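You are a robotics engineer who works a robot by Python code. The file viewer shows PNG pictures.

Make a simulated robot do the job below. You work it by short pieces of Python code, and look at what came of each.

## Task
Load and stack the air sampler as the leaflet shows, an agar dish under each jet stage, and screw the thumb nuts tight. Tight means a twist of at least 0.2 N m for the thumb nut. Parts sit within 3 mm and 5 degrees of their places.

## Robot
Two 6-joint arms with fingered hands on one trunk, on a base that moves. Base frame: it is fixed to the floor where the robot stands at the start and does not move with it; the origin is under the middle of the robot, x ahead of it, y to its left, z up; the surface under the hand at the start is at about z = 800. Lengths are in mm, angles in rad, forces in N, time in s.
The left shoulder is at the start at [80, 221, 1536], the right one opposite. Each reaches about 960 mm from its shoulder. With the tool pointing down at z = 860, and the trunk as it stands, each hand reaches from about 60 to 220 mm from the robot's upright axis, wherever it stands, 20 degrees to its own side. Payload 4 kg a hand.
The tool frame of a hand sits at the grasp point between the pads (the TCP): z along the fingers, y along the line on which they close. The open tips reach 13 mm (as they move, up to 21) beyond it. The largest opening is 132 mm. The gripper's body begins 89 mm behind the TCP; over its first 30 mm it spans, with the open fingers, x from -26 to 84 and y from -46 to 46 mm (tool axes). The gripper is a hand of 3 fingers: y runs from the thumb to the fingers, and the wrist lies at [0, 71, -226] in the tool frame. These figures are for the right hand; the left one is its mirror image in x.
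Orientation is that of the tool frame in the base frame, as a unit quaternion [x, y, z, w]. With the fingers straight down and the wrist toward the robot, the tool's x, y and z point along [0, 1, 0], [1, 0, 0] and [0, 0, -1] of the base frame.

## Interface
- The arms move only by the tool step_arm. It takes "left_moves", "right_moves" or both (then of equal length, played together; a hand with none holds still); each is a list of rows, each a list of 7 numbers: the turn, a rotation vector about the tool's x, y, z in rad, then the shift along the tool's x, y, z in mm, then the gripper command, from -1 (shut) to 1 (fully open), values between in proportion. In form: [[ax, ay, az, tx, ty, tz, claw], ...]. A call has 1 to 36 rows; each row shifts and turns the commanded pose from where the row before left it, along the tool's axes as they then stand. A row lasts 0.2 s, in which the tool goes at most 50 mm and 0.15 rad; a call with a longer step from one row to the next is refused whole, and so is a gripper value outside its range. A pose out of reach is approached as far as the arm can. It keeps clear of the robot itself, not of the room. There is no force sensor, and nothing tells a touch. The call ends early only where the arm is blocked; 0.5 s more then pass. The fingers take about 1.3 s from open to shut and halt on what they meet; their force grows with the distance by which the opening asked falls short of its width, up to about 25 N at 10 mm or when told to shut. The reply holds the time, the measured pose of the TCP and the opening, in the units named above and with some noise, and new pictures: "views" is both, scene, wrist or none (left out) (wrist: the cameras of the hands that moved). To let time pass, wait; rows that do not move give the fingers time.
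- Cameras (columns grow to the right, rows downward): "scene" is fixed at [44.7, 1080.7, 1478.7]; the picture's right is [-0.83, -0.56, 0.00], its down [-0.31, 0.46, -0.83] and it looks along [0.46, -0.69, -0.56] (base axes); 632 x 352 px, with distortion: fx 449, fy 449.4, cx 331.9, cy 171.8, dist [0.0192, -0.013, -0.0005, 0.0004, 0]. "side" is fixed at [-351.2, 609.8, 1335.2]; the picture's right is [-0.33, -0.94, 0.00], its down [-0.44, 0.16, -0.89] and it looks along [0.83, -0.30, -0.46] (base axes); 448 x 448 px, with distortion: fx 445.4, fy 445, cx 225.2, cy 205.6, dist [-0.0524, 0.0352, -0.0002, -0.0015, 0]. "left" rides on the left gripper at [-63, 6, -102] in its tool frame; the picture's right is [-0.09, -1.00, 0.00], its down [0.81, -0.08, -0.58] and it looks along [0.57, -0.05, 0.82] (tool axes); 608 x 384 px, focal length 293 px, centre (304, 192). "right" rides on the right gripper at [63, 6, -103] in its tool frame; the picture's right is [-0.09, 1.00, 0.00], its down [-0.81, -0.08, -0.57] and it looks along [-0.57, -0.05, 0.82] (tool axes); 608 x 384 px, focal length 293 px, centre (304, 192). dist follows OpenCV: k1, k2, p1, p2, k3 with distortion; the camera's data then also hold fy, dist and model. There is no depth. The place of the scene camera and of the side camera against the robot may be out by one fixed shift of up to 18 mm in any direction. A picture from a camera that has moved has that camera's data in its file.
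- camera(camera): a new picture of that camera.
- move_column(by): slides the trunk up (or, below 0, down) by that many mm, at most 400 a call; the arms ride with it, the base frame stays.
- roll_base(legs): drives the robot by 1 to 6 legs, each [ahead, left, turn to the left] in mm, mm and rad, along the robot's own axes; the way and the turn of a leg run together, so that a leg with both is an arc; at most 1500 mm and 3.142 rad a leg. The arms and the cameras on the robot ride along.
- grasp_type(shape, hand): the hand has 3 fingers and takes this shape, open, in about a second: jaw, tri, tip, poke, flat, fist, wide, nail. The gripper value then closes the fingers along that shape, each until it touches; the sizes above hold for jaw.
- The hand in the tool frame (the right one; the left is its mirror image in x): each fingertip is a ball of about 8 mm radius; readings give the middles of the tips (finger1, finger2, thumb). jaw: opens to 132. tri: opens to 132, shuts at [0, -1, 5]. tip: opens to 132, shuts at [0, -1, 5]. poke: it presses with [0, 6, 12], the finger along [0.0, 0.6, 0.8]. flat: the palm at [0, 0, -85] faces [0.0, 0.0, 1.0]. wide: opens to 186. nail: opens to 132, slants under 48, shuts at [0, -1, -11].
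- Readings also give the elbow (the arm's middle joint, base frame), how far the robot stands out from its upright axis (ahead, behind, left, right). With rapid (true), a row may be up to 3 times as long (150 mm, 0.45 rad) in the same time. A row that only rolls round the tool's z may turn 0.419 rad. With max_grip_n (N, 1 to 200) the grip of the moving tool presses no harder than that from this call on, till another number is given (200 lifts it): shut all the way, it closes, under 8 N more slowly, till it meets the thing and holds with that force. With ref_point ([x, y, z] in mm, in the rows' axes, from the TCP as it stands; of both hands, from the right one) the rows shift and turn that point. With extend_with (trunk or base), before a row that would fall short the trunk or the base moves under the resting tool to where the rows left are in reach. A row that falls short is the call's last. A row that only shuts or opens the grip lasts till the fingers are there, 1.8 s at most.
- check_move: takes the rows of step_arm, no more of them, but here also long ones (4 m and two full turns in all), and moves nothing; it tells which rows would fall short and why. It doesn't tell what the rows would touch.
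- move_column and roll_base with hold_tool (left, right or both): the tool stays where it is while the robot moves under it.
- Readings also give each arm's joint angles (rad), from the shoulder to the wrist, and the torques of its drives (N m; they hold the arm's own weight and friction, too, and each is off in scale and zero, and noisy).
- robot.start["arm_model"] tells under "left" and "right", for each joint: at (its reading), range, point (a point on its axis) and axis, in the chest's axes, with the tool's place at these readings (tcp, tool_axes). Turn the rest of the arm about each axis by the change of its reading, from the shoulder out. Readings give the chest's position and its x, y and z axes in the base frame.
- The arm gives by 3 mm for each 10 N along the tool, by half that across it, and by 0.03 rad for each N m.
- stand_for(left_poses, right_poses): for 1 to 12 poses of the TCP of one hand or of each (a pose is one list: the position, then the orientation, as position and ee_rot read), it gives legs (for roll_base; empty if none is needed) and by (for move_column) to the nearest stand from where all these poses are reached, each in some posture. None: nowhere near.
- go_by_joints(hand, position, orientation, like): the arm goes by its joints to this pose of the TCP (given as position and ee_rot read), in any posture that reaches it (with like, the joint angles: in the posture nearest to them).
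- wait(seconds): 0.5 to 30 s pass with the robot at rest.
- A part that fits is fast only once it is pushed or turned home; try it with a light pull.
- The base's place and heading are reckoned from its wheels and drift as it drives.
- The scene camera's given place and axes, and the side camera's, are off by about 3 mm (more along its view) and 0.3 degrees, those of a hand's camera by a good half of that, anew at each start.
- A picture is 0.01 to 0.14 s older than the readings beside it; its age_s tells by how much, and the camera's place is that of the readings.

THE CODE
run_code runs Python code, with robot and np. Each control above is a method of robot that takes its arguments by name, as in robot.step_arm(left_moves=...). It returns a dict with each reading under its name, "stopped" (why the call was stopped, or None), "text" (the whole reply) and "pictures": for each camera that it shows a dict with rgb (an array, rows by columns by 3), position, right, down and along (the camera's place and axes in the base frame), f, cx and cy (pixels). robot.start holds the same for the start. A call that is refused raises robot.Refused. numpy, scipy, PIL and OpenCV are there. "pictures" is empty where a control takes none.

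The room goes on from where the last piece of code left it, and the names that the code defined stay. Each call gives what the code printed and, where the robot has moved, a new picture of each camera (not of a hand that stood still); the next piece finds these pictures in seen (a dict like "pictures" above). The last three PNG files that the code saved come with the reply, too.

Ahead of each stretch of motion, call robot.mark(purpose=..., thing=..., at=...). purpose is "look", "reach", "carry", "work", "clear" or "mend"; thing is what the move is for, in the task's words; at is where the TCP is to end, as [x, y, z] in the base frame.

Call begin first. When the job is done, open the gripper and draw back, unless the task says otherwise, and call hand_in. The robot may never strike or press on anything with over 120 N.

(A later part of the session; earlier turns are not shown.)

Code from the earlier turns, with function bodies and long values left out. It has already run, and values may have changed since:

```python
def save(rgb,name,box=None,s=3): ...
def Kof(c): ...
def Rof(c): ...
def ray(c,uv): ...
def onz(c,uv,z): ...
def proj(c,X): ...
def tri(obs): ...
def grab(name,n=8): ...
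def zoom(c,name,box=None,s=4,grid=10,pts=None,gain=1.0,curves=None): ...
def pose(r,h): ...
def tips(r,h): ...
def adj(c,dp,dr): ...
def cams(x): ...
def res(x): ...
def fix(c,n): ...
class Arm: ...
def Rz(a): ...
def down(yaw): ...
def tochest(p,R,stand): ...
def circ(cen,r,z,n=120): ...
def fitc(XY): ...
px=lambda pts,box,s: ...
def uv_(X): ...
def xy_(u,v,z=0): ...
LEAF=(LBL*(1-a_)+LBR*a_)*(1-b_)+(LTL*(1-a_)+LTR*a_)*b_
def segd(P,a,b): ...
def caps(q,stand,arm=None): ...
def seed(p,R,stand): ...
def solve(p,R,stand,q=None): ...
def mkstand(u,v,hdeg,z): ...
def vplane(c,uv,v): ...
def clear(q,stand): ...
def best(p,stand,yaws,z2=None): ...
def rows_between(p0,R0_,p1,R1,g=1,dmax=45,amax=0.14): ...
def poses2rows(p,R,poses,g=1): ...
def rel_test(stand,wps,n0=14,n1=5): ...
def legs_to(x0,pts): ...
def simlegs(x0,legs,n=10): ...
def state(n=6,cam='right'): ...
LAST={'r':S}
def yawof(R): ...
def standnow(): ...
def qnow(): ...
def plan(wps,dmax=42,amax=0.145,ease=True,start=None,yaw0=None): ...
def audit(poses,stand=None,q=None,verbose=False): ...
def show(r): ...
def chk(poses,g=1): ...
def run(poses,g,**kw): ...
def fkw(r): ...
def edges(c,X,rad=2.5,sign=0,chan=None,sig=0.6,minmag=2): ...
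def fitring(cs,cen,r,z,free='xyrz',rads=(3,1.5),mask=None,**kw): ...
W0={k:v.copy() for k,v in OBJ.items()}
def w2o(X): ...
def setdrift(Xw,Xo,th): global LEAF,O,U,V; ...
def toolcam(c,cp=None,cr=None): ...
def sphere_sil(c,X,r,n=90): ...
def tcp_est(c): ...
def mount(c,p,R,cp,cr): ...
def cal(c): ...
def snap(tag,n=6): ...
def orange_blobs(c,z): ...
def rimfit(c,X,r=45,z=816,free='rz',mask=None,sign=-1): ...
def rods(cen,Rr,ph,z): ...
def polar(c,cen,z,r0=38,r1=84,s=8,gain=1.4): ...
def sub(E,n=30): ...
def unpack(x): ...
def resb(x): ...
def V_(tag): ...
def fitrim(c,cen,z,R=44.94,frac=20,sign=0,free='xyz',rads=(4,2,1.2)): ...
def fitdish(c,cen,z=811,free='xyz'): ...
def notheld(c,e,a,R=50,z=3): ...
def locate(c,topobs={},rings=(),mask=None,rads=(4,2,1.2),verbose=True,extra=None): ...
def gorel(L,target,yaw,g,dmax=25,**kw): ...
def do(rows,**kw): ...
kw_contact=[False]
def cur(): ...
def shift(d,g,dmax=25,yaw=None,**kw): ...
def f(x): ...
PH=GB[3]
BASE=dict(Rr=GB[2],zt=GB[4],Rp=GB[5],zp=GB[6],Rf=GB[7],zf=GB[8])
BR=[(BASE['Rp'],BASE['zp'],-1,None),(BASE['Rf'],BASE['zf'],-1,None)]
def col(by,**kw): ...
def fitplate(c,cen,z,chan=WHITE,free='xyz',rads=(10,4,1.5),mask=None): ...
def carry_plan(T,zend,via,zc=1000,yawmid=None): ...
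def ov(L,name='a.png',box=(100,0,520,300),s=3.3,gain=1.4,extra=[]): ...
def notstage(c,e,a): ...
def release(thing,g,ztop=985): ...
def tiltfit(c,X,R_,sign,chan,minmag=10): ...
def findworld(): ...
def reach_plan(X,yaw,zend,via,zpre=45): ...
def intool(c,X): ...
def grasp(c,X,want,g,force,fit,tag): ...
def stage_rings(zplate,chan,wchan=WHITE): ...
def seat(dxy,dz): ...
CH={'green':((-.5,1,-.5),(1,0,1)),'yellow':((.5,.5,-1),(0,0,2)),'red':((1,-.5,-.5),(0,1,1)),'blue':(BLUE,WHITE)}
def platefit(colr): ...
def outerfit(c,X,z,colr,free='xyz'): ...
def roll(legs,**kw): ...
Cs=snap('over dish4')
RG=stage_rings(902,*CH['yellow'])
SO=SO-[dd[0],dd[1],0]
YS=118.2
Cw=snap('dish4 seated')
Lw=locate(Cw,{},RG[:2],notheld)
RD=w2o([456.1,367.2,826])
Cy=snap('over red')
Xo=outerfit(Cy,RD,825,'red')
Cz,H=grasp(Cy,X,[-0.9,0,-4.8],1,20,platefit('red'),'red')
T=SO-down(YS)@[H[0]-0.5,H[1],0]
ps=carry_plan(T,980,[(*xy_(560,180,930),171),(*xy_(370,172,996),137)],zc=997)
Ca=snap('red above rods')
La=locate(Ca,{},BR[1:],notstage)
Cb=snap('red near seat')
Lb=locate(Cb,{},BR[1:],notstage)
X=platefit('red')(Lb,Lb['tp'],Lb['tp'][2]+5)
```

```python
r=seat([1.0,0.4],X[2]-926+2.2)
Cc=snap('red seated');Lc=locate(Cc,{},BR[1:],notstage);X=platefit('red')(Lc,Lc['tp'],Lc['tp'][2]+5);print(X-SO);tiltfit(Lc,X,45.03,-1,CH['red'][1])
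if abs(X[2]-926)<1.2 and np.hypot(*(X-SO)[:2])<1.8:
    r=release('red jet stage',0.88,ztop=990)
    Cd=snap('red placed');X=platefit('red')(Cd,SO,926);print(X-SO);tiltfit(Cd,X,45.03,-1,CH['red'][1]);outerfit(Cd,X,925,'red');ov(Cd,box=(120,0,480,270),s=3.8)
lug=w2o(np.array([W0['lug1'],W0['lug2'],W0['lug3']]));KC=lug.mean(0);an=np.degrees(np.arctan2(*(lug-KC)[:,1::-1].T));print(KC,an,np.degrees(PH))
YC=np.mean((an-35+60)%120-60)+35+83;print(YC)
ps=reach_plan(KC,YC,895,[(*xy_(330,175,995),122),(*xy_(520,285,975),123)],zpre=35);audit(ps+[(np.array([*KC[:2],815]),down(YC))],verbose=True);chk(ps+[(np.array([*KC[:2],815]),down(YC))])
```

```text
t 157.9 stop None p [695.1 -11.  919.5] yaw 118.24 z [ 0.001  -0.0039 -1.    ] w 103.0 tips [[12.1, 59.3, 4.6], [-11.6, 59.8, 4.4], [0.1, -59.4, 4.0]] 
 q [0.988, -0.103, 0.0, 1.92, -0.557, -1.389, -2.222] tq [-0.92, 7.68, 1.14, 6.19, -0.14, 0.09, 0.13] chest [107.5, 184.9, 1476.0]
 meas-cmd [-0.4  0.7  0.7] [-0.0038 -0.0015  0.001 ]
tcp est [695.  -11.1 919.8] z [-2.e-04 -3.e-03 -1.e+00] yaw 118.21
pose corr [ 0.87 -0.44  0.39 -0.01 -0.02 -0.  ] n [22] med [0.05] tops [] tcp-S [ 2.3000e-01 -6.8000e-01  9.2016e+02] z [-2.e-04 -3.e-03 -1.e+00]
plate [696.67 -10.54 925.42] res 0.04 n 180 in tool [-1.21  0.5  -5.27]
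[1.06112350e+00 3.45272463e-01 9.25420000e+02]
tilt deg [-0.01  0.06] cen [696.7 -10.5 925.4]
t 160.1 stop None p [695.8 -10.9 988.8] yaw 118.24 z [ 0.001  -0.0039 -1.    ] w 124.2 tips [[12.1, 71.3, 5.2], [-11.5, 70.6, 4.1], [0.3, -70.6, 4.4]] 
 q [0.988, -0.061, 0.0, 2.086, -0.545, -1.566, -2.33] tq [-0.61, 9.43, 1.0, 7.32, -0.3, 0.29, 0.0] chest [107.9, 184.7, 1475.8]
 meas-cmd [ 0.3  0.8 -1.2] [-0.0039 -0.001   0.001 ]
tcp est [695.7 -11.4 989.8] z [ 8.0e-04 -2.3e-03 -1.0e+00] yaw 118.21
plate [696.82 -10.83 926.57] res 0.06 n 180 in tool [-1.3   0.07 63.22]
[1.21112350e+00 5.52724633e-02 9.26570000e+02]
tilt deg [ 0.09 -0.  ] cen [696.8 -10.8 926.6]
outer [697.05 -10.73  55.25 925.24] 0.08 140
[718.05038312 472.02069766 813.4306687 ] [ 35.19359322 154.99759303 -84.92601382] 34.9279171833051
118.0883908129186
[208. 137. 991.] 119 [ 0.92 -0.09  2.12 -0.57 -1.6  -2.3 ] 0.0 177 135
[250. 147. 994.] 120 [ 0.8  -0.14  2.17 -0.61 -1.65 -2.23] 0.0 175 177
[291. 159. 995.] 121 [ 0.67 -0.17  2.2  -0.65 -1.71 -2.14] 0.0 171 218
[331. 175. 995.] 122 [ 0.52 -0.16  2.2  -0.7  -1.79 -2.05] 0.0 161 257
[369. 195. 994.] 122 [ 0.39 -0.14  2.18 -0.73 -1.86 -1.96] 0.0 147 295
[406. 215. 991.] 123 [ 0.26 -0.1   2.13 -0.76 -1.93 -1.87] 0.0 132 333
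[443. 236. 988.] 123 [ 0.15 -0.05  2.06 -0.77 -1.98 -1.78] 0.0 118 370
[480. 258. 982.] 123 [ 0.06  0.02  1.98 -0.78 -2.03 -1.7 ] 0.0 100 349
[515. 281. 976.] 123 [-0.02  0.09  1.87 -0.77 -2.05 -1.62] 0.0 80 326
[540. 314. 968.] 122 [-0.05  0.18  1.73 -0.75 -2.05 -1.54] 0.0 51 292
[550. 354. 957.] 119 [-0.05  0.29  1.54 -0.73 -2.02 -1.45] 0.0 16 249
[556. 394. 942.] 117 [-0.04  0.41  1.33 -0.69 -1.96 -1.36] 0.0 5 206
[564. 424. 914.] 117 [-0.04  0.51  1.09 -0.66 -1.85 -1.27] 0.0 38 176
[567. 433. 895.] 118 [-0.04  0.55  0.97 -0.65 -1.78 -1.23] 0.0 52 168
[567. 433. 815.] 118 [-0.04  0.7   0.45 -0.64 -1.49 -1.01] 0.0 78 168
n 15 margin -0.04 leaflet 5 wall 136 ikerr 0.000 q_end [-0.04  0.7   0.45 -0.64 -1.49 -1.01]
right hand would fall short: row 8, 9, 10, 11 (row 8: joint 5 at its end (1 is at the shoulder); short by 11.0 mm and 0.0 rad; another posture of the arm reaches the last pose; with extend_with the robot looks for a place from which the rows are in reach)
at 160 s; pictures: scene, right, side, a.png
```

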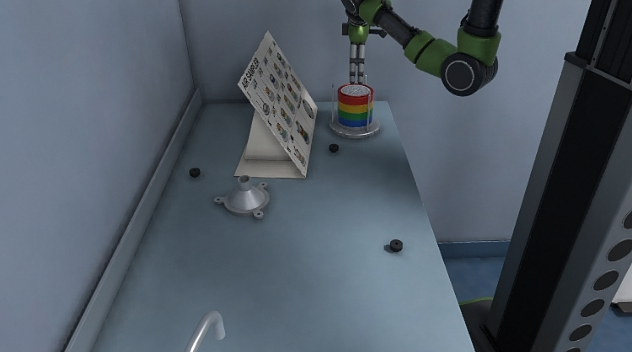

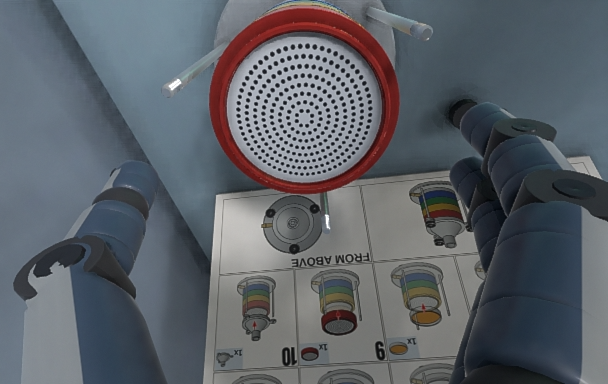

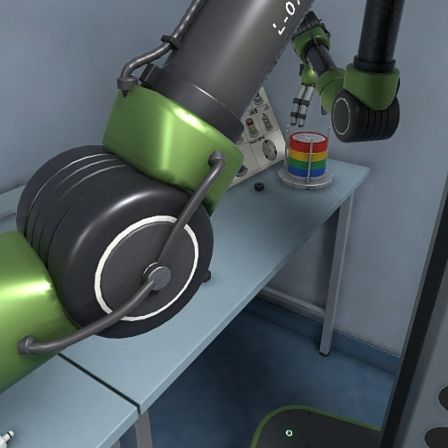

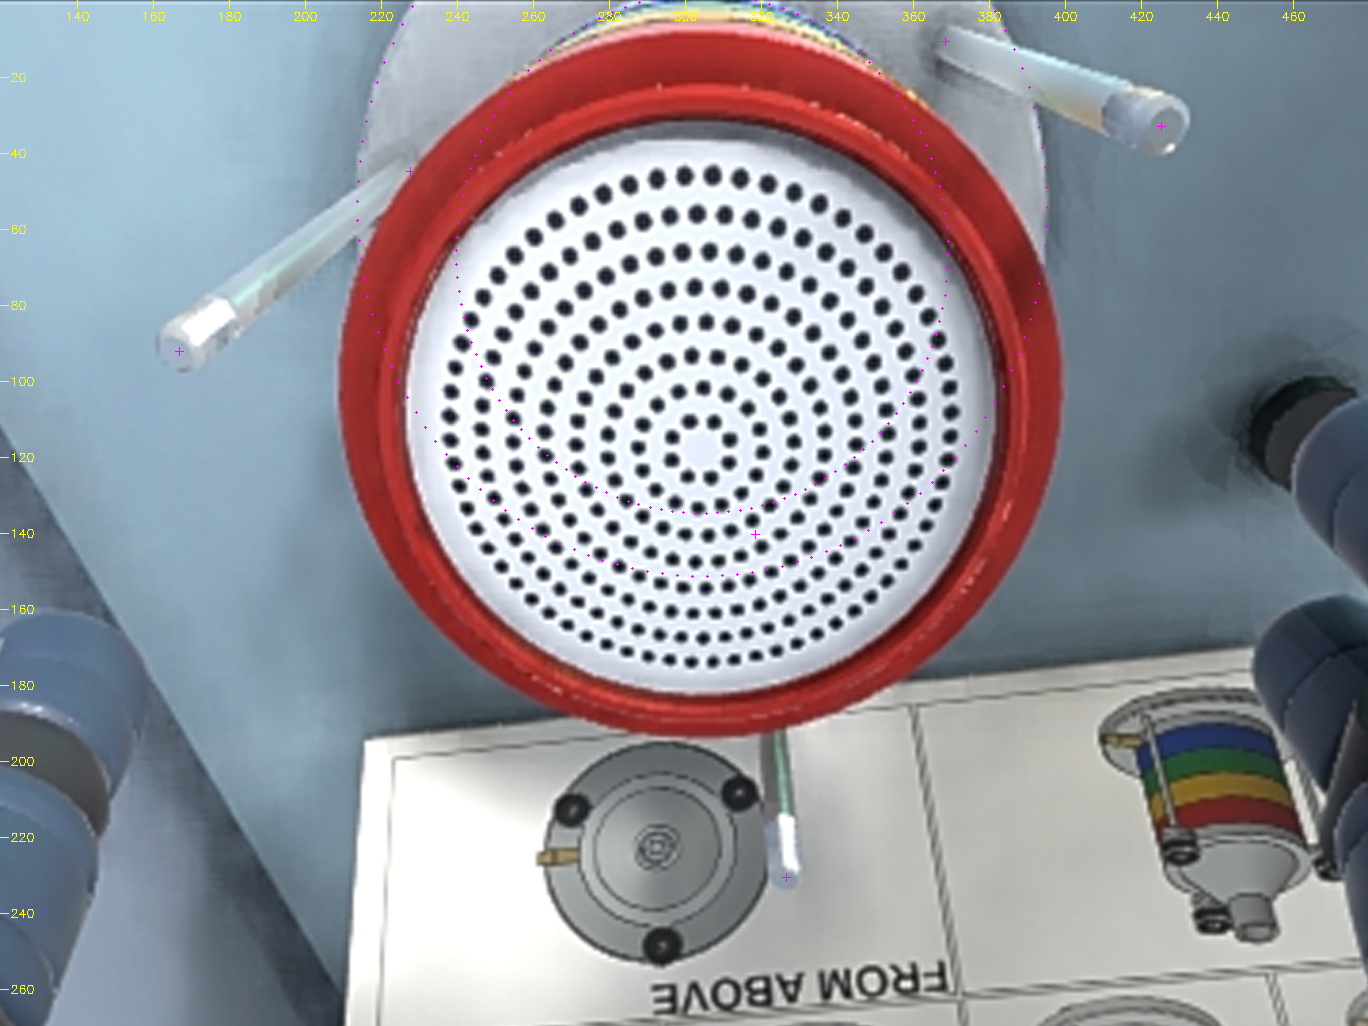

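```python
p,R=cur()
ps=plan([(*xy_(340,165,988),128),(*xy_(530,245,935),137),(*xy_(588,365,902),126),(*KC[:2],895,YC)],dmax=44,yaw0=118);audit(ps+[(np.array([*KC[:2],815]),down(YC))],verbose=True);chk(ps+[(np.array([*KC[:2],815]),down(YC))])
```

```text
[208. 136. 990.] 120 [ 0.93 -0.1   2.12 -0.56 -1.58 -2.31] 0.0 178 135
[249. 143. 989.] 122 [ 0.82 -0.16  2.18 -0.59 -1.61 -2.26] 0.0 179 176
[290. 151. 989.] 125 [ 0.69 -0.2   2.22 -0.62 -1.65 -2.19] 0.0 176 217
[330. 162. 988.] 127 [ 0.55 -0.22  2.24 -0.66 -1.7  -2.12] 0.0 167 257
[370. 175. 985.] 130 [ 0.4  -0.23  2.23 -0.69 -1.75 -2.03] 0.0 155 297
[409. 188. 977.] 132 [ 0.26 -0.22  2.19 -0.71 -1.79 -1.95] 0.0 141 336
[446. 202. 965.] 134 [ 0.13 -0.19  2.14 -0.73 -1.82 -1.86] 0.0 125 374
[483. 217. 952.] 136 [ 0.02 -0.15  2.06 -0.73 -1.84 -1.78] 0.0 107 399
[517. 236. 939.] 137 [-0.06 -0.09  1.96 -0.73 -1.86 -1.7 ] 0.0 86 380
[548. 262. 928.] 136 [-0.12 -0.    1.84 -0.73 -1.88 -1.62] 0.0 62 354
[570. 296. 918.] 134 [-0.14  0.11  1.68 -0.72 -1.88 -1.54] 0.0 39 320
[584. 334. 908.] 130 [-0.14  0.23  1.49 -0.7  -1.88 -1.44] 0.0 30 281
[587. 375. 900.] 125 [-0.11  0.35  1.29 -0.68 -1.85 -1.35] 0.0 36 235
[576. 415. 896.] 120 [-0.06  0.48  1.08 -0.66 -1.81 -1.27] 0.0 47 189
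[567. 433. 895.] 118 [-0.04  0.55  0.97 -0.65 -1.78 -1.23] 0.0 52 168
[567. 433. 815.] 118 [-0.04  0.7   0.45 -0.64 -1.49 -1.01] 0.0 78 168
n 16 margin 0.12 leaflet 30 wall 135 ikerr 0.000 q_end [-0.04  0.7   0.45 -0.64 -1.49 -1.01]
every row is in reach
at 160 s; pictures: scene, side
```

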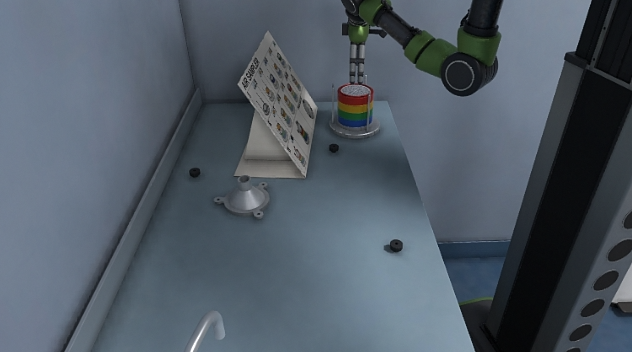

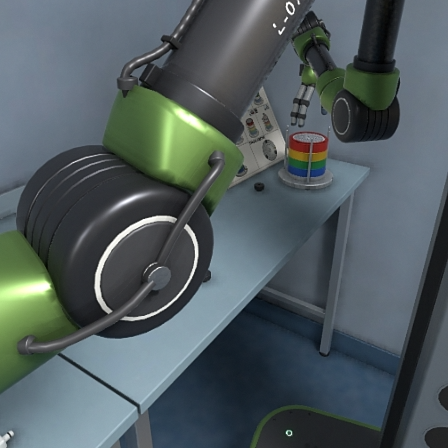

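```python
robot.mark(purpose='reach',thing='inlet cone',at=[float(KC[0]),float(KC[1]),815.0])
r=run(ps,1)
Ka=snap('over cone',10);zoom(Ka,'a.png',(140,0,480,260),4,20,gain=1.3,pts=proj(Ka,np.r_[lug,[w2o(W0['conetop'])]]))
zoom(Cs if False else V_('over dish2'),'b.png',(0,60,160,250),6,20,gain=1.5)
```

```text
t 163.6 stop None p [717.1 473.1 896.7] yaw 118.02 z [ 0.  0. -1.] w 131.7 tips [[12.1, 74.0, 5.7], [-12.3, 73.7, 5.6], [0.1, -74.9, 4.8]] 
 q [-0.035, 0.532, 0.0, 1.005, -0.653, -1.789, -1.241] tq [0.13, 19.11, 1.72, 6.7, -0.45, -0.14, 0.07] chest [108.3, 186.4, 1475.0]
 meas-cmd [-1.   1.1  1.7] [-0.     -0.     -0.0012]
tcp est [717.1 473.4 896.7] z [-0.e+00  3.e-04 -1.e+00] yaw 118.05
at 164 s; pictures: scene, right, side, a.png, b.png
```

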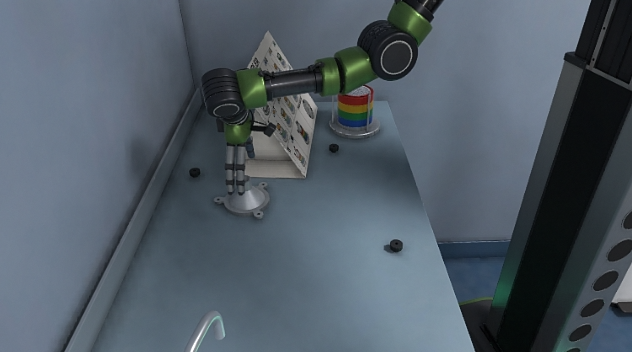

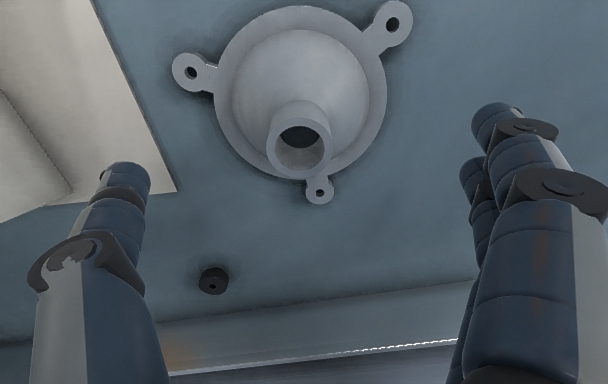

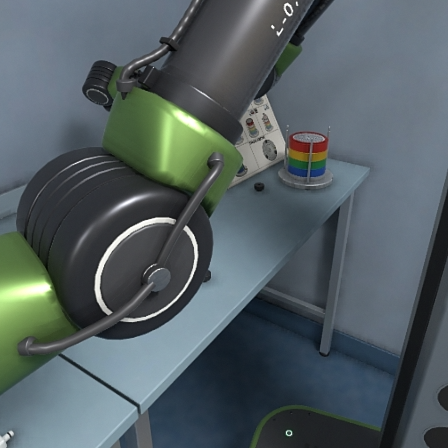

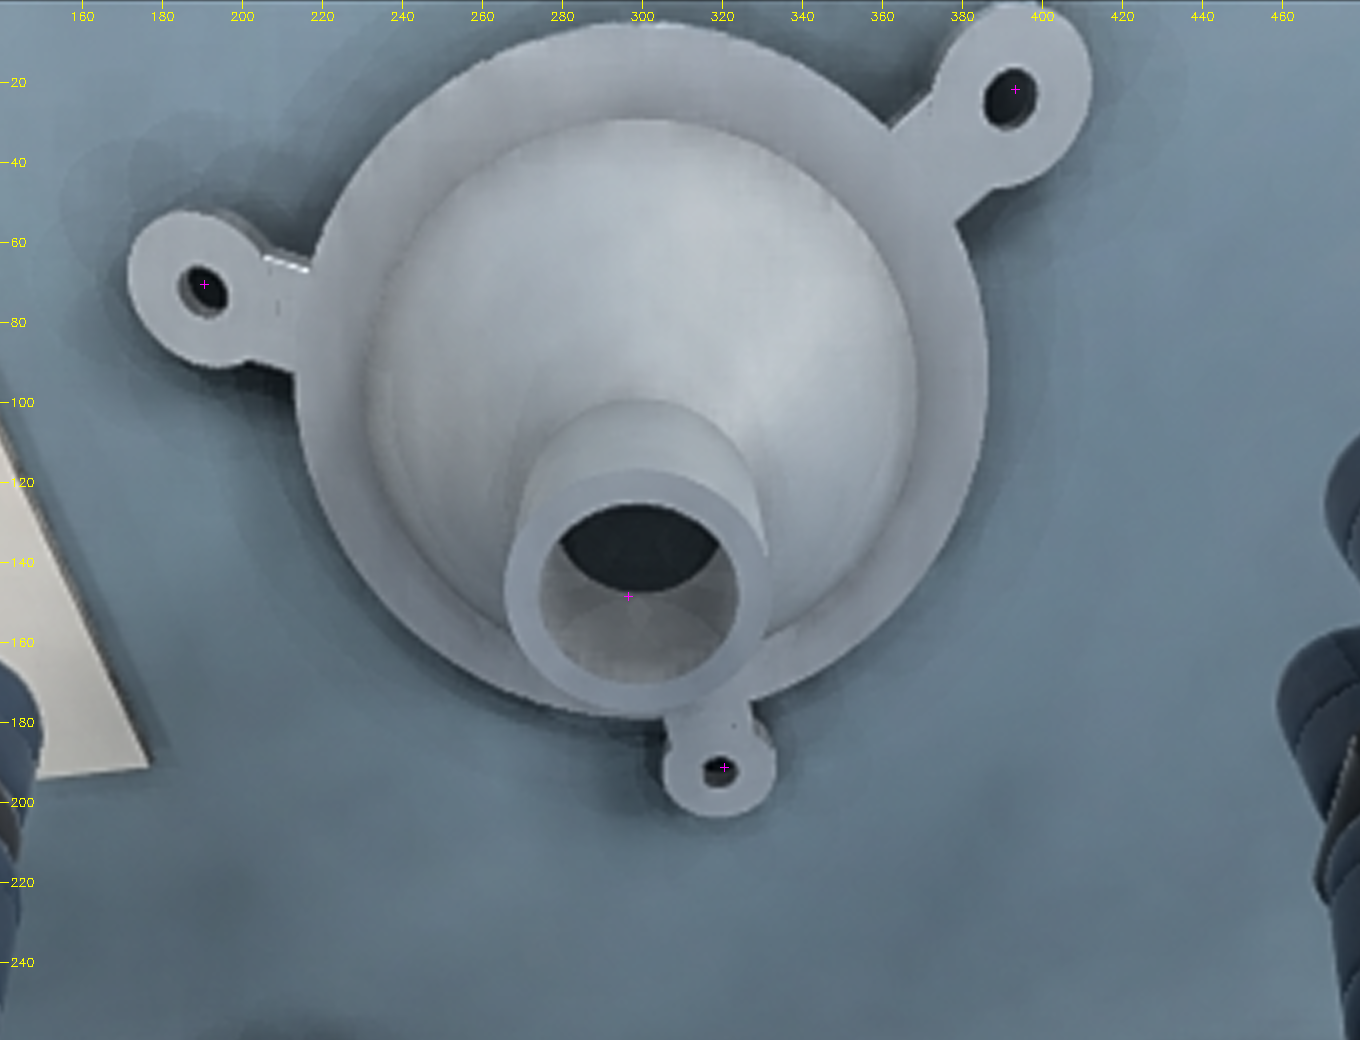

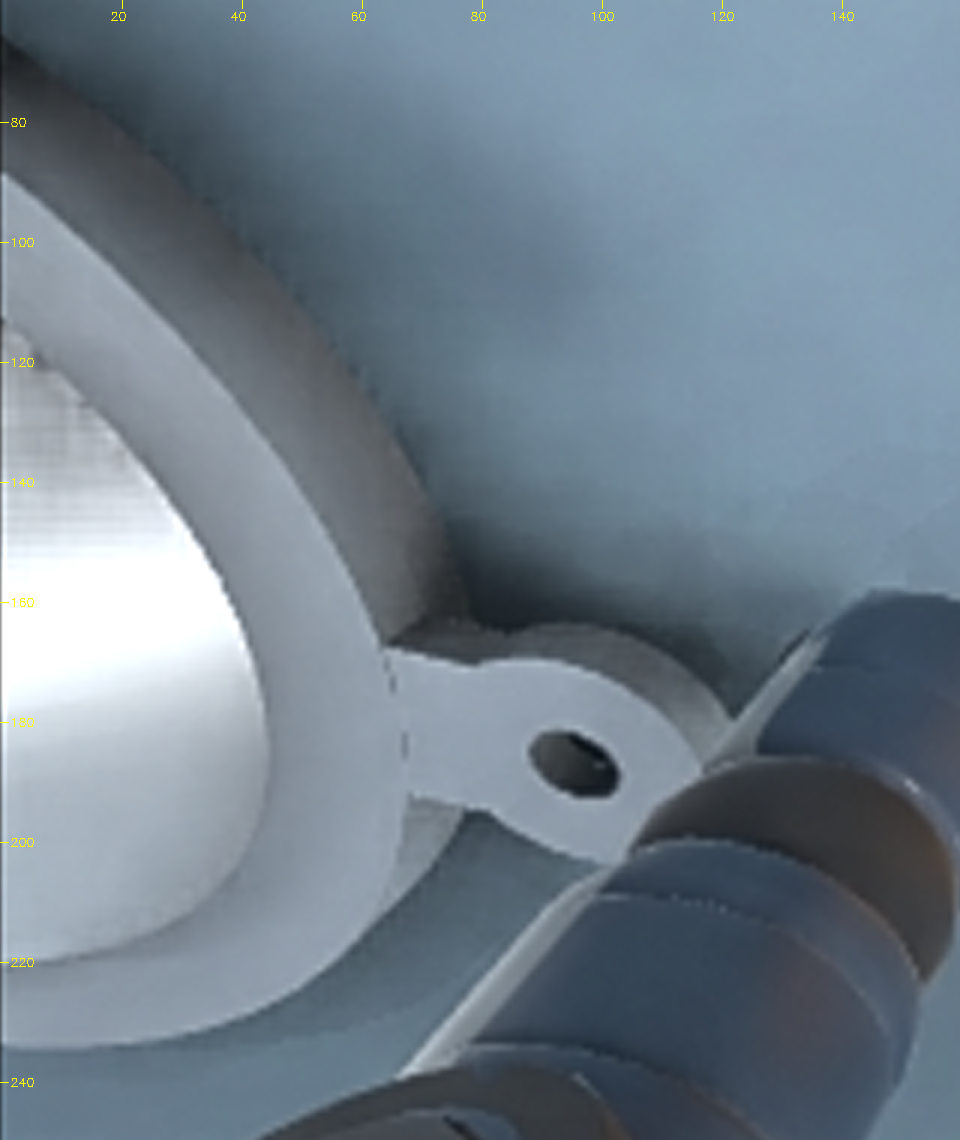

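```python
import inspect
zoom(Ka,'a.png',(0,0,608,384),2)
```

```text
at 164 s; pictures: a.png
```

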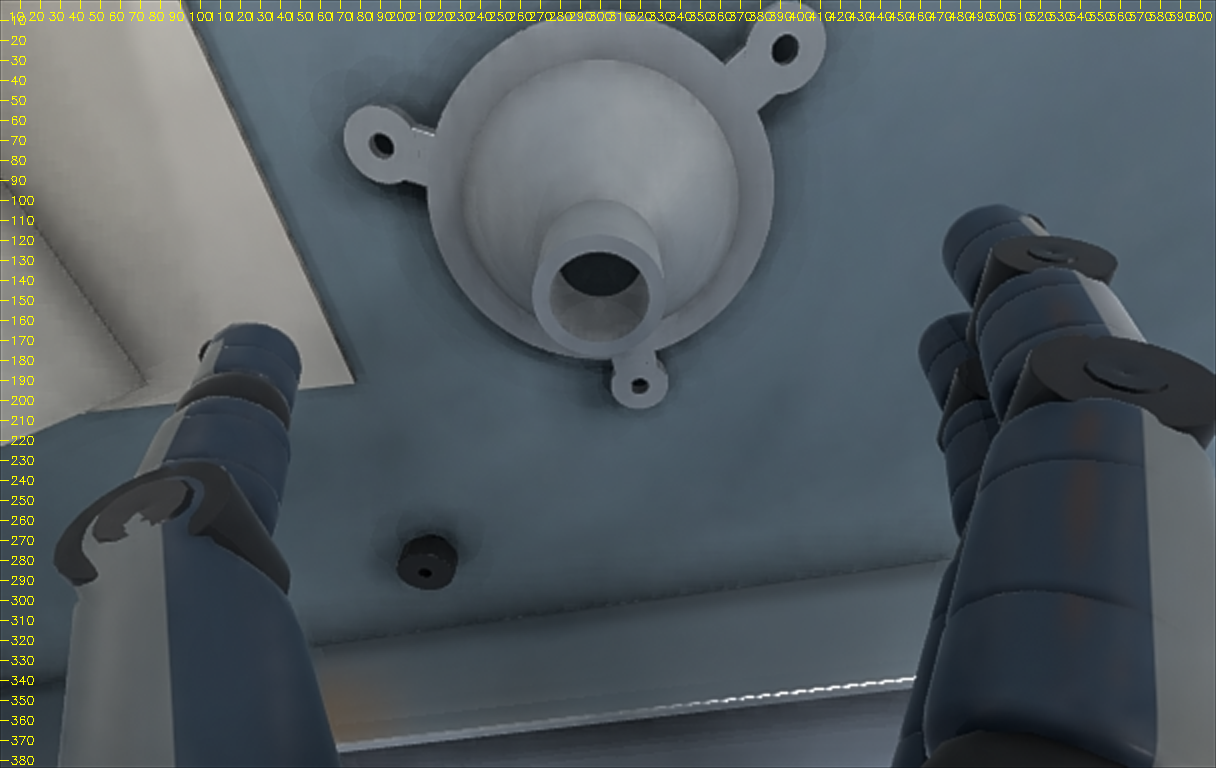

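```python
from scipy.optimize import least_squares
def fitlug(c,X,z,R=10.5):
    x,e,E=fitring([c],X,R,z,'xyr',sign=-1,rads=(3,1.5),minmag=6)
    return x,e
for z in (810,812,814,816):
    P=onz(Ka,np.array([[392,24],[190.5,72],[319.3,192.3]]),z)
    cen=P.mean(0);d=P-cen
    print(z,cen.round(1),np.hypot(d[:,0],d[:,1]).round(2),np.degrees(np.arctan2(d[:,1],d[:,0])).round(1))
x,e,E=fitring([Ka],[718,472],55,814,'xyr',sign=-1,rads=(6,3,1.5),minmag=8);print(x,e)
xs,e,E2=fitring([Ka],x,14,871,'xyr',sign=0,rads=(4,2,1.5),minmag=3);print(xs,e)
zoom(Ka,'a.png',(160,0,430,215),4.5,20,gain=1.4,curves=[proj(Ka,circ(x,x[2],x[3])),proj(Ka,circ(x,14,871)),proj(Ka,circ(x,x[2],801))])
```

```text
810 [720.3 472.2 810. ] [70.24 70.19 70.3 ] [154.9 -85.1  34.9]
812 [719.6 472.  812. ] [69.5  69.45 69.55] [154.9 -85.1  34.9]
814 [719.  471.7 814. ] [68.76 68.71 68.81] [154.9 -85.1  34.9]
816 [718.4 471.5 816. ] [68.01 67.96 68.06] [154.9 -85.1  34.9]
[719.23 471.81  54.93 814.  ] 0.08
[717.88 472.09  14.14 871.  ] 0.17
at 164 s; pictures: a.png
```

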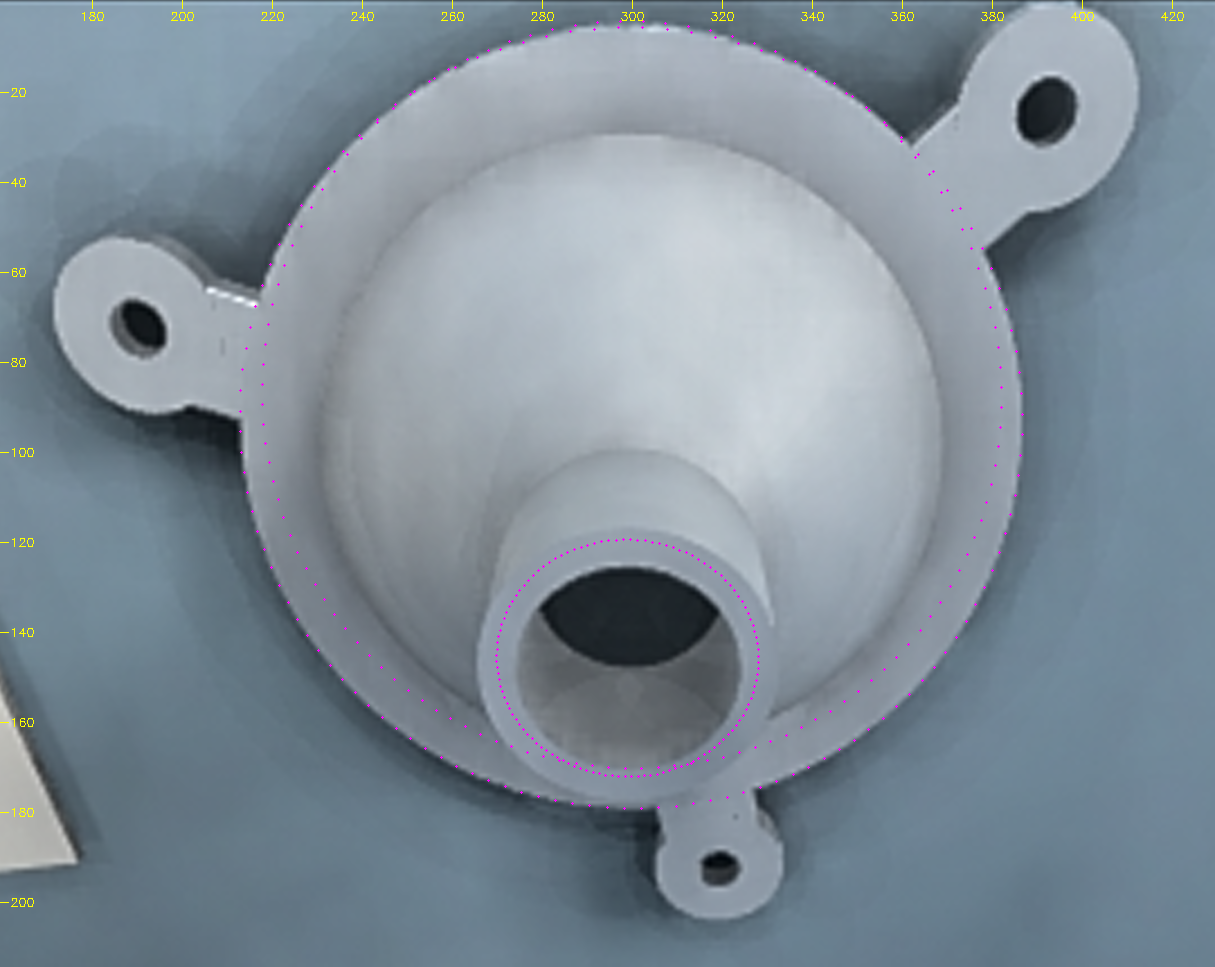

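```python
def conemask(c,e,a):
    return np.ones(len(e),bool)
def fitcone(c,X,z,free='xyz'):
    x,e,E=fitring([c],X,54.87,z,free,sign=-1,rads=(5,2.5,1.5),minmag=8)
    X=x[[0,1,3]];print('cone',X,'res',e,'n',len(E[0]),'in tool',intool(c,X).round(2));return X
Xc=np.array([719.1,471.8,813.8])
d=intool(Ka,Xc)-np.array([0,0,1.6]);print(d)
kw_contact[0]=False
p,R=cur();T=p+R@d
robot.mark(purpose='reach',thing='inlet cone',at=[float(v) for v in T])
do([[0,0,0,float(d[0]*a),float(d[1]*a),float(d[2]*b),1] for a,b in ((.6,.42),(.4,.38),(0,.2))])
Kb=snap('cone down');Xc=fitcone(Kb,Xc,813.8)
zoom(Kb,'a.png',None,2,50,gain=1.3,curves=[proj(Kb,circ(Xc,54.87,Xc[2]))],pts=proj(Kb,rods(Xc,68.82,np.radians(34.9),Xc[2])))
```

```text
[-1.0651116  -2.35126314 81.28605398]
t 165.5 stop None p [721.  471.3 814.3] yaw 118.13 z [-5.0e-04  1.9e-03 -1.0e+00] w 131.7 tips [[12.1, 74.0, 5.7], [-12.3, 73.7, 5.6], [0.1, -74.9, 4.8]] 
 q [-0.03, 0.651, 0.0, 0.557, -0.639, -1.52, -1.045] tq [0.43, 20.7, 1.31, 5.99, -0.45, -0.34, 0.1] chest [109.0, 186.9, 1473.9]
 meas-cmd [1.1 0.6 0.2] [0.0019 0.0005 0.001 ]
tcp est [720.9 470.8 814.6] z [ 6.0e-04  1.3e-03 -1.0e+00] yaw 118.12
cone [720.48 471.02 813.01] res 0.04 n 131 in tool [0.29 0.43 1.63]
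at 166 s; pictures: scene, right, side, a.png
```

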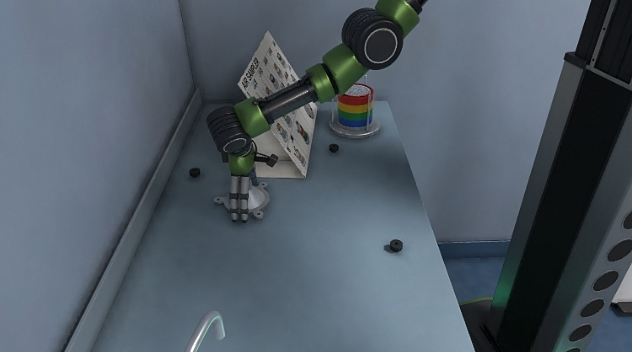

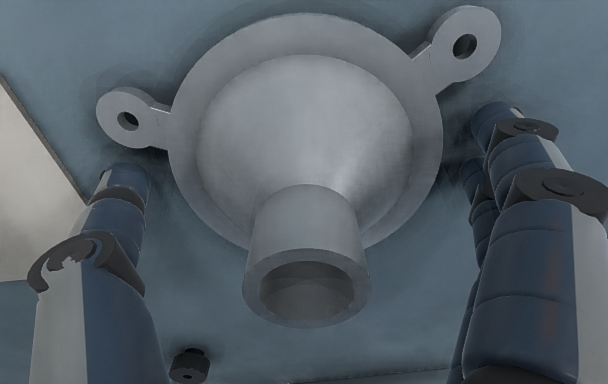

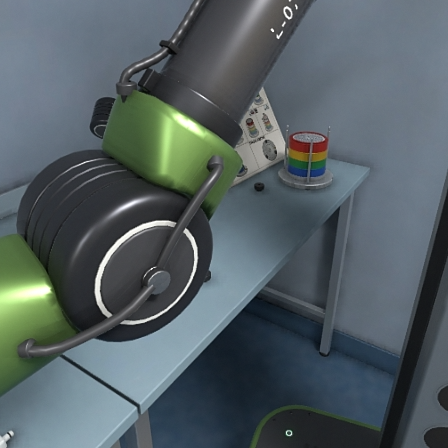

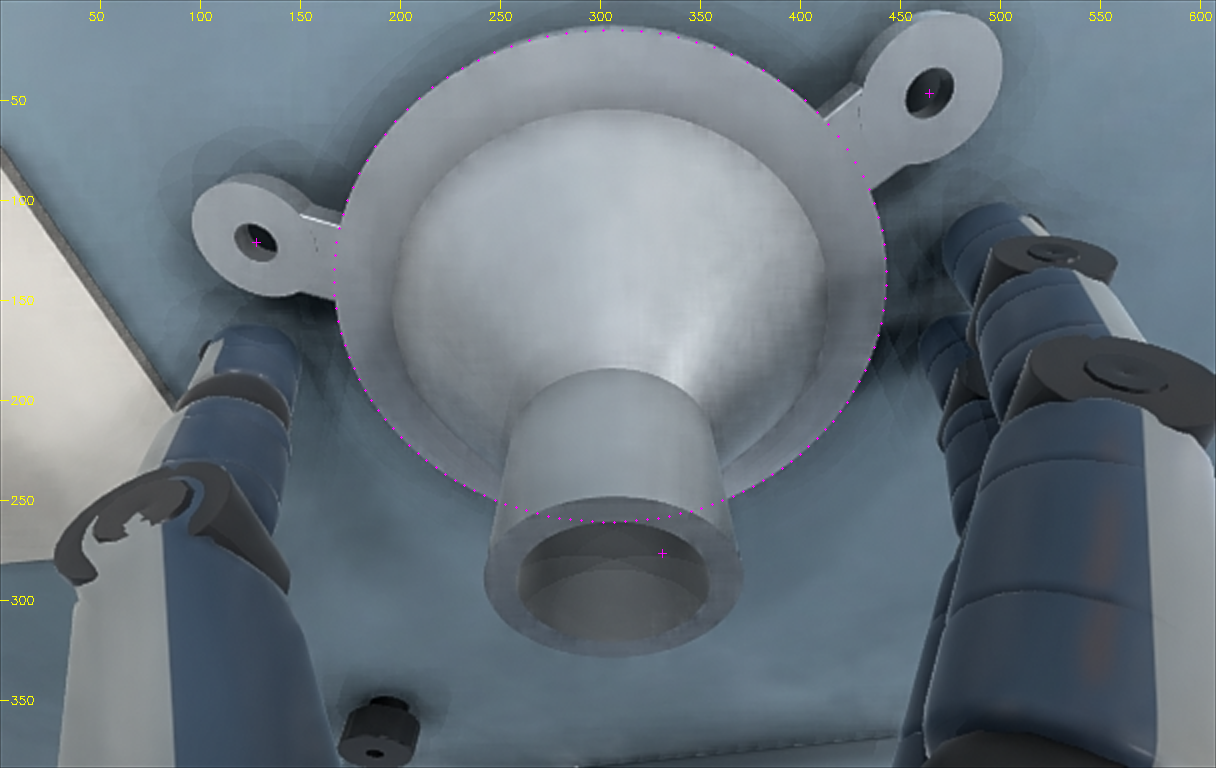

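```python
do([[0,0,0,0,0,0,-1]],max_grip_n=22)
Kc=snap('cone gripped');Xc=fitcone(Kc,Xc,Xc[2])
def lugs(c,X,ph=34.9,ks=(1,2),verbose=True):
    out={}
    for k in ks:
        P=rods(X,68.82,np.radians(ph),X[2])[k]
        x,e,E=fitring([c],P,3.7,X[2],'xyr',sign=1,rads=(3,1.5),minmag=4)
        x2,e2,E2=fitring([c],x,11,X[2],'xyr',sign=0,rads=(3,1.5),minmag=4)
        out[k]=np.array([x[0],x[1],X[2]])
        d=out[k]-X
        if verbose: print('lug',k,x,e,'R %.2f ang %.2f'%(np.hypot(d[0],d[1]),np.degrees(np.arctan2(d[1],d[0]))),'tool',intool(c,out[k]).round(2),'outer',x2,e2)
    return out
LG=lugs(Kc,Xc)
zoom(Kc,'a.png',None,2,50,gain=1.3,curves=[proj(Kc,circ(Xc,54.87,Xc[2]))],pts=proj(Kc,np.array(list(LG.values()))))
zoom(Kb,'b.png',(160,340,220,384),16,10,gain=2.5)
```

```text
t 167.4 stop None p [721.  471.5 814. ] yaw 118.13 z [-5.0e-04  1.9e-03 -1.0e+00] w 103.5 tips [[11.6, 60.4, 5.7], [-12.2, 61.4, 4.7], [-0.3, -58.0, 3.9]] 
 q [-0.03, 0.654, 0.0, 0.55, -0.639, -1.518, -1.044] tq [0.42, 21.91, 1.01, 6.2, -0.31, -0.09, 0.1] chest [109.1, 186.8, 1473.9]
 meas-cmd [ 0.9  0.6 -0.2] [0.0015 0.0004 0.0008]
tcp est [720.9 471.  814.4] z [ 3.0e-04  1.3e-03 -1.0e+00] yaw 118.11
cone [720.36 472.38 812.84] res 0.03 n 103 in tool [-0.18  1.51  1.53]
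lug 1 [658.08 501.71   3.71 812.84] 0.03 R 68.84 ang 154.78 tool [40.94 56.72  1.55] outer [658.1  501.72  10.98 812.84] 0.03
lug 2 [726.2  403.79   3.7  812.84] 0.04 R 68.84 ang -85.13 tool [ 26.98 -61.74   1.44] outer [726.15 403.83  11.   812.84] 0.04
at 167 s; pictures: scene, right, side, a.png, b.png
```

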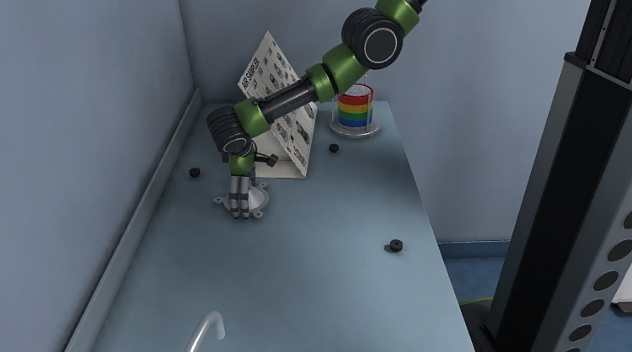

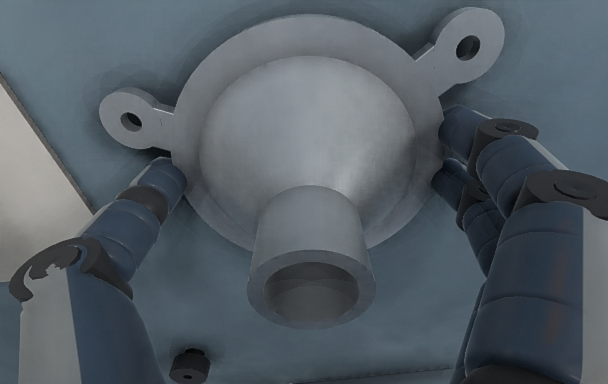

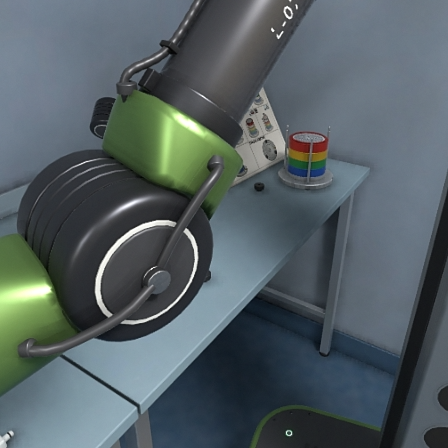

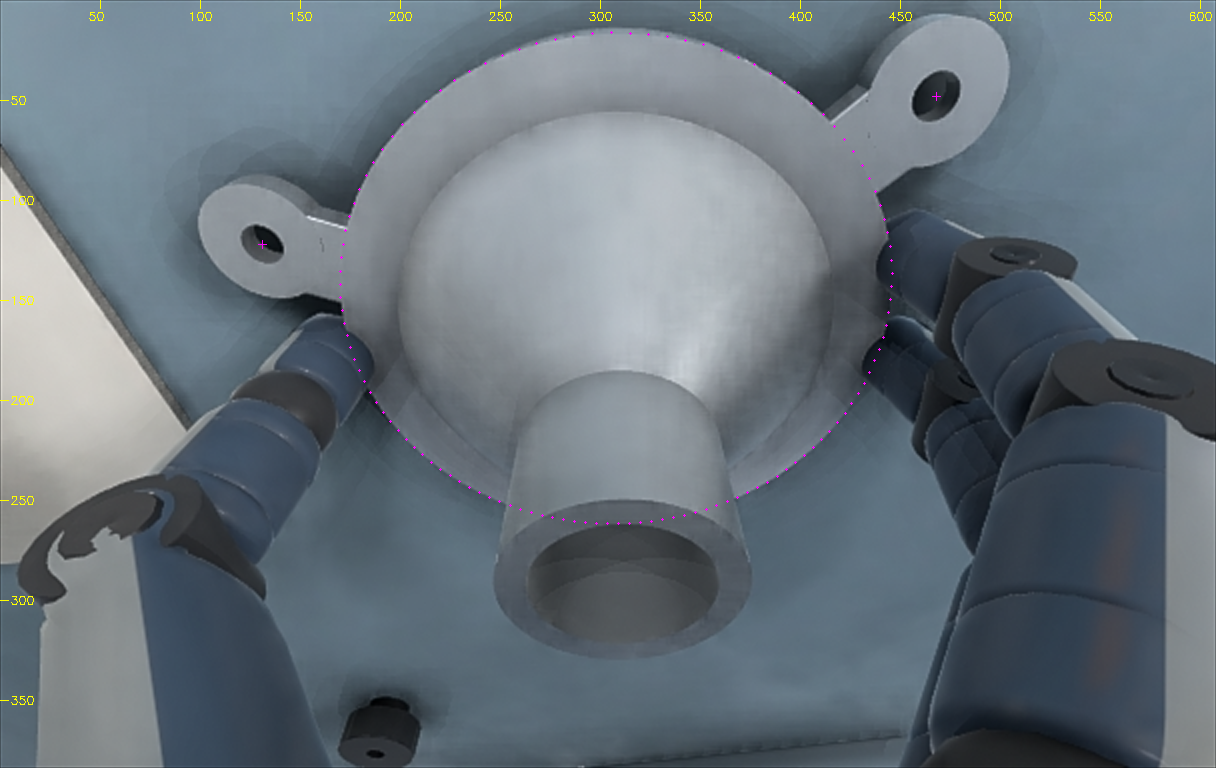

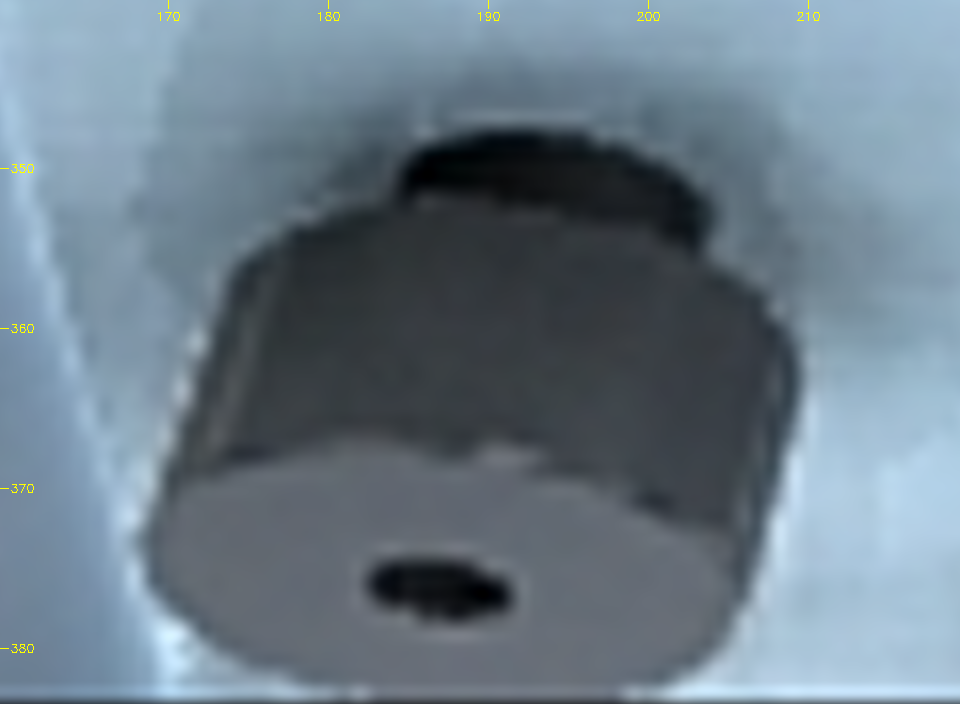

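```python
HC=intool(Kc,Xc);HL={k:intool(Kc,v) for k,v in LG.items()}
YI=118.2
def conetarget(z,yaw=YI,H=None):
    H=HC if H is None else H
    return np.array([SO[0],SO[1],0])-down(yaw)@np.array([H[0],H[1],0])+[0,0,z]
T=conetarget(972);print(T)
p,R=cur()
via=[(p[0],p[1],p[2]+30,118.1),(*xy_(625,440,880),120),(*xy_(590,360,905),126),(*xy_(530,245,938),137),(*xy_(340,165,992),128)]
a=T[:2]+(np.array(via[-1][:2])-T[:2])/np.linalg.norm(np.array(via[-1][:2])-T[:2])*35
ps=plan(via+[(*a,990,YI+1),(*T,YI)],dmax=42,yaw0=118)
audit(ps,verbose=True);chk(ps,-1)
for pp,RR in ps:
    pts=np.r_[circ([0,0],55,8,24),[[41,56.7,2],[27,-61.7,2],[-68.5,9.7,2]]]@RR.T+pp
    print(int(min(np.linalg.norm(LEAF-x,axis=1).min() for x in pts)-11),end=' ')
```

```text
[696.1605016  -12.30212266 972.        ]
[565. 435. 835.] 118 [-0.03  0.61  0.68 -0.64 -1.6  -1.1 ] 0.0 70 167
[589. 440. 863.] 119 [-0.07  0.62  0.76 -0.63 -1.68 -1.12] 0.0 82 162
[625. 439. 881.] 120 [-0.13  0.64  0.77 -0.63 -1.73 -1.12] 0.0 103 164
[614. 403. 894.] 123 [-0.14  0.47  1.1  -0.66 -1.83 -1.25] 0.0 72 204
[594. 368. 903.] 125 [-0.13  0.33  1.34 -0.68 -1.88 -1.35] 0.0 40 243
[578. 330. 913.] 129 [-0.13  0.21  1.54 -0.71 -1.9  -1.46] 0.0 26 284
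[564. 293. 923.] 133 [-0.13  0.09  1.72 -0.72 -1.9  -1.56] 0.0 41 323
[543. 258. 933.] 136 [-0.11 -0.02  1.88 -0.73 -1.89 -1.65] 0.0 67 359
[512. 233. 944.] 137 [-0.05 -0.1   2.   -0.74 -1.87 -1.72] 0.0 91 383
[477. 215. 958.] 136 [ 0.04 -0.16  2.09 -0.74 -1.85 -1.8 ] 0.0 111 401
[441. 199. 971.] 134 [ 0.15 -0.2   2.17 -0.73 -1.83 -1.89] 0.0 129 368
[403. 186. 983.] 132 [ 0.28 -0.22  2.22 -0.71 -1.8  -1.98] 0.0 146 330
[364. 173. 990.] 129 [ 0.43 -0.23  2.25 -0.69 -1.76 -2.06] 0.0 159 291
[325. 160. 992.] 127 [ 0.57 -0.22  2.25 -0.65 -1.7  -2.14] 0.0 170 251
[284. 152. 992.] 124 [ 0.71 -0.19  2.22 -0.62 -1.66 -2.2 ] 0.0 177 210
[243. 145. 991.] 120 [ 0.83 -0.14  2.17 -0.6  -1.63 -2.25] 0.0 175 170
[203. 137. 984.] 119 [ 0.94 -0.09  2.1  -0.57 -1.57 -2.3 ] 0.0 173 130
[186. 133. 972.] 118 [ 0.99 -0.08  2.05 -0.55 -1.53 -2.31] 0.0 168 113
n 18 margin 0.11 leaflet 27 wall 114 ikerr 0.000 q_end [ 0.99 -0.08  2.05 -0.55 -1.53 -2.31]
every row is in reach
73 81 106 80 57 50 51 61 70 84 96 109 120 127 130 131 130 126
at 167 s; pictures: scene, side
```

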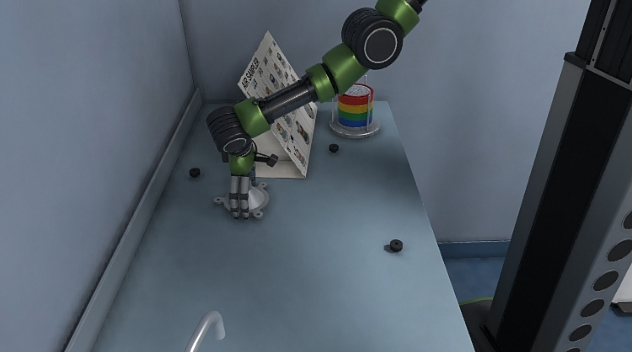

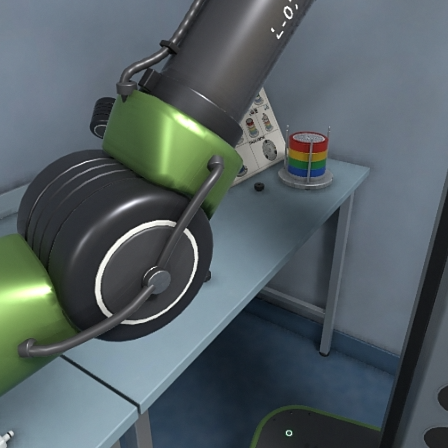

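```python
via=[(p[0],p[1],p[2]+26,118.1),(*xy_(592,402,880),121.5),(*xy_(590,335,914),129),(*xy_(530,245,940),137),(*xy_(340,165,992),128)]
ps=plan(via+[(*a,990,YI+1),(*T,YI)],dmax=42,yaw0=118)
audit(ps);chk(ps,-1)
robot.mark(purpose='carry',thing='inlet cone',at=[float(T[0]),float(T[1]),939.5])
run(ps,-1)
Kd=snap('cone over rods')
X=Kd['tp']+Kd['tR']@HC;X=fitcone(Kd,X,X[2]);LG=lugs(Kd,X,ph=34.9+yawof(Kd['tR'])-118.2)
zoom(Kd,'a.png',None,2,50,gain=1.3,curves=[proj(Kd,circ(X,54.87,X[2])),proj(Kd,circ(SO,BASE['Rf'],BASE['zf']))],pts=proj(Kd,rods(SO,BASE['Rr'],PH,BASE['zt'])))
```

```text
n 17 margin 0.09 leaflet 38 wall 114 ikerr 0.000 q_end [ 0.99 -0.08  2.05 -0.55 -1.53 -2.31]
every row is in reach
t 172.1 stop None p [694.4 -13.7 970.9] yaw 118.13 z [-0.0029  0.0034 -1.    ] w 103.1 tips [[11.6, 60.4, 5.7], [-12.2, 61.4, 4.7], [-0.3, -58.0, 3.9]] 
 q [0.997, -0.072, 0.0, 2.049, -0.539, -1.524, -2.314] tq [-0.73, 10.19, 1.5, 6.98, -0.5, 0.54, 0.13] chest [108.5, 184.6, 1474.8]
 meas-cmd [-1.8 -1.4 -1.1] [ 0.0034  0.0029 -0.0013]
tcp est [694.4 -13.6 971.1] z [-0.0027  0.003  -1.    ] yaw 118.15
cone [694.17 -12.49 968.97] res 0.15 n 56 in tool [-0.34  1.12  2.17]
lug 1 [632.3   17.67   3.75 968.97] 0.03 R 68.83 ang 154.01 tool [39.98 56.91  2.43] outer [632.28  17.71  11.03 968.97] 0.04
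lug 2 [700.43 -80.71   3.76 968.97] 0.01 R 68.51 ang -84.76 tool [ 26.33 -61.98   1.95] outer [700.43 -80.79  10.94 968.97] 0.05
at 172 s; pictures: scene, right, side, a.png
```

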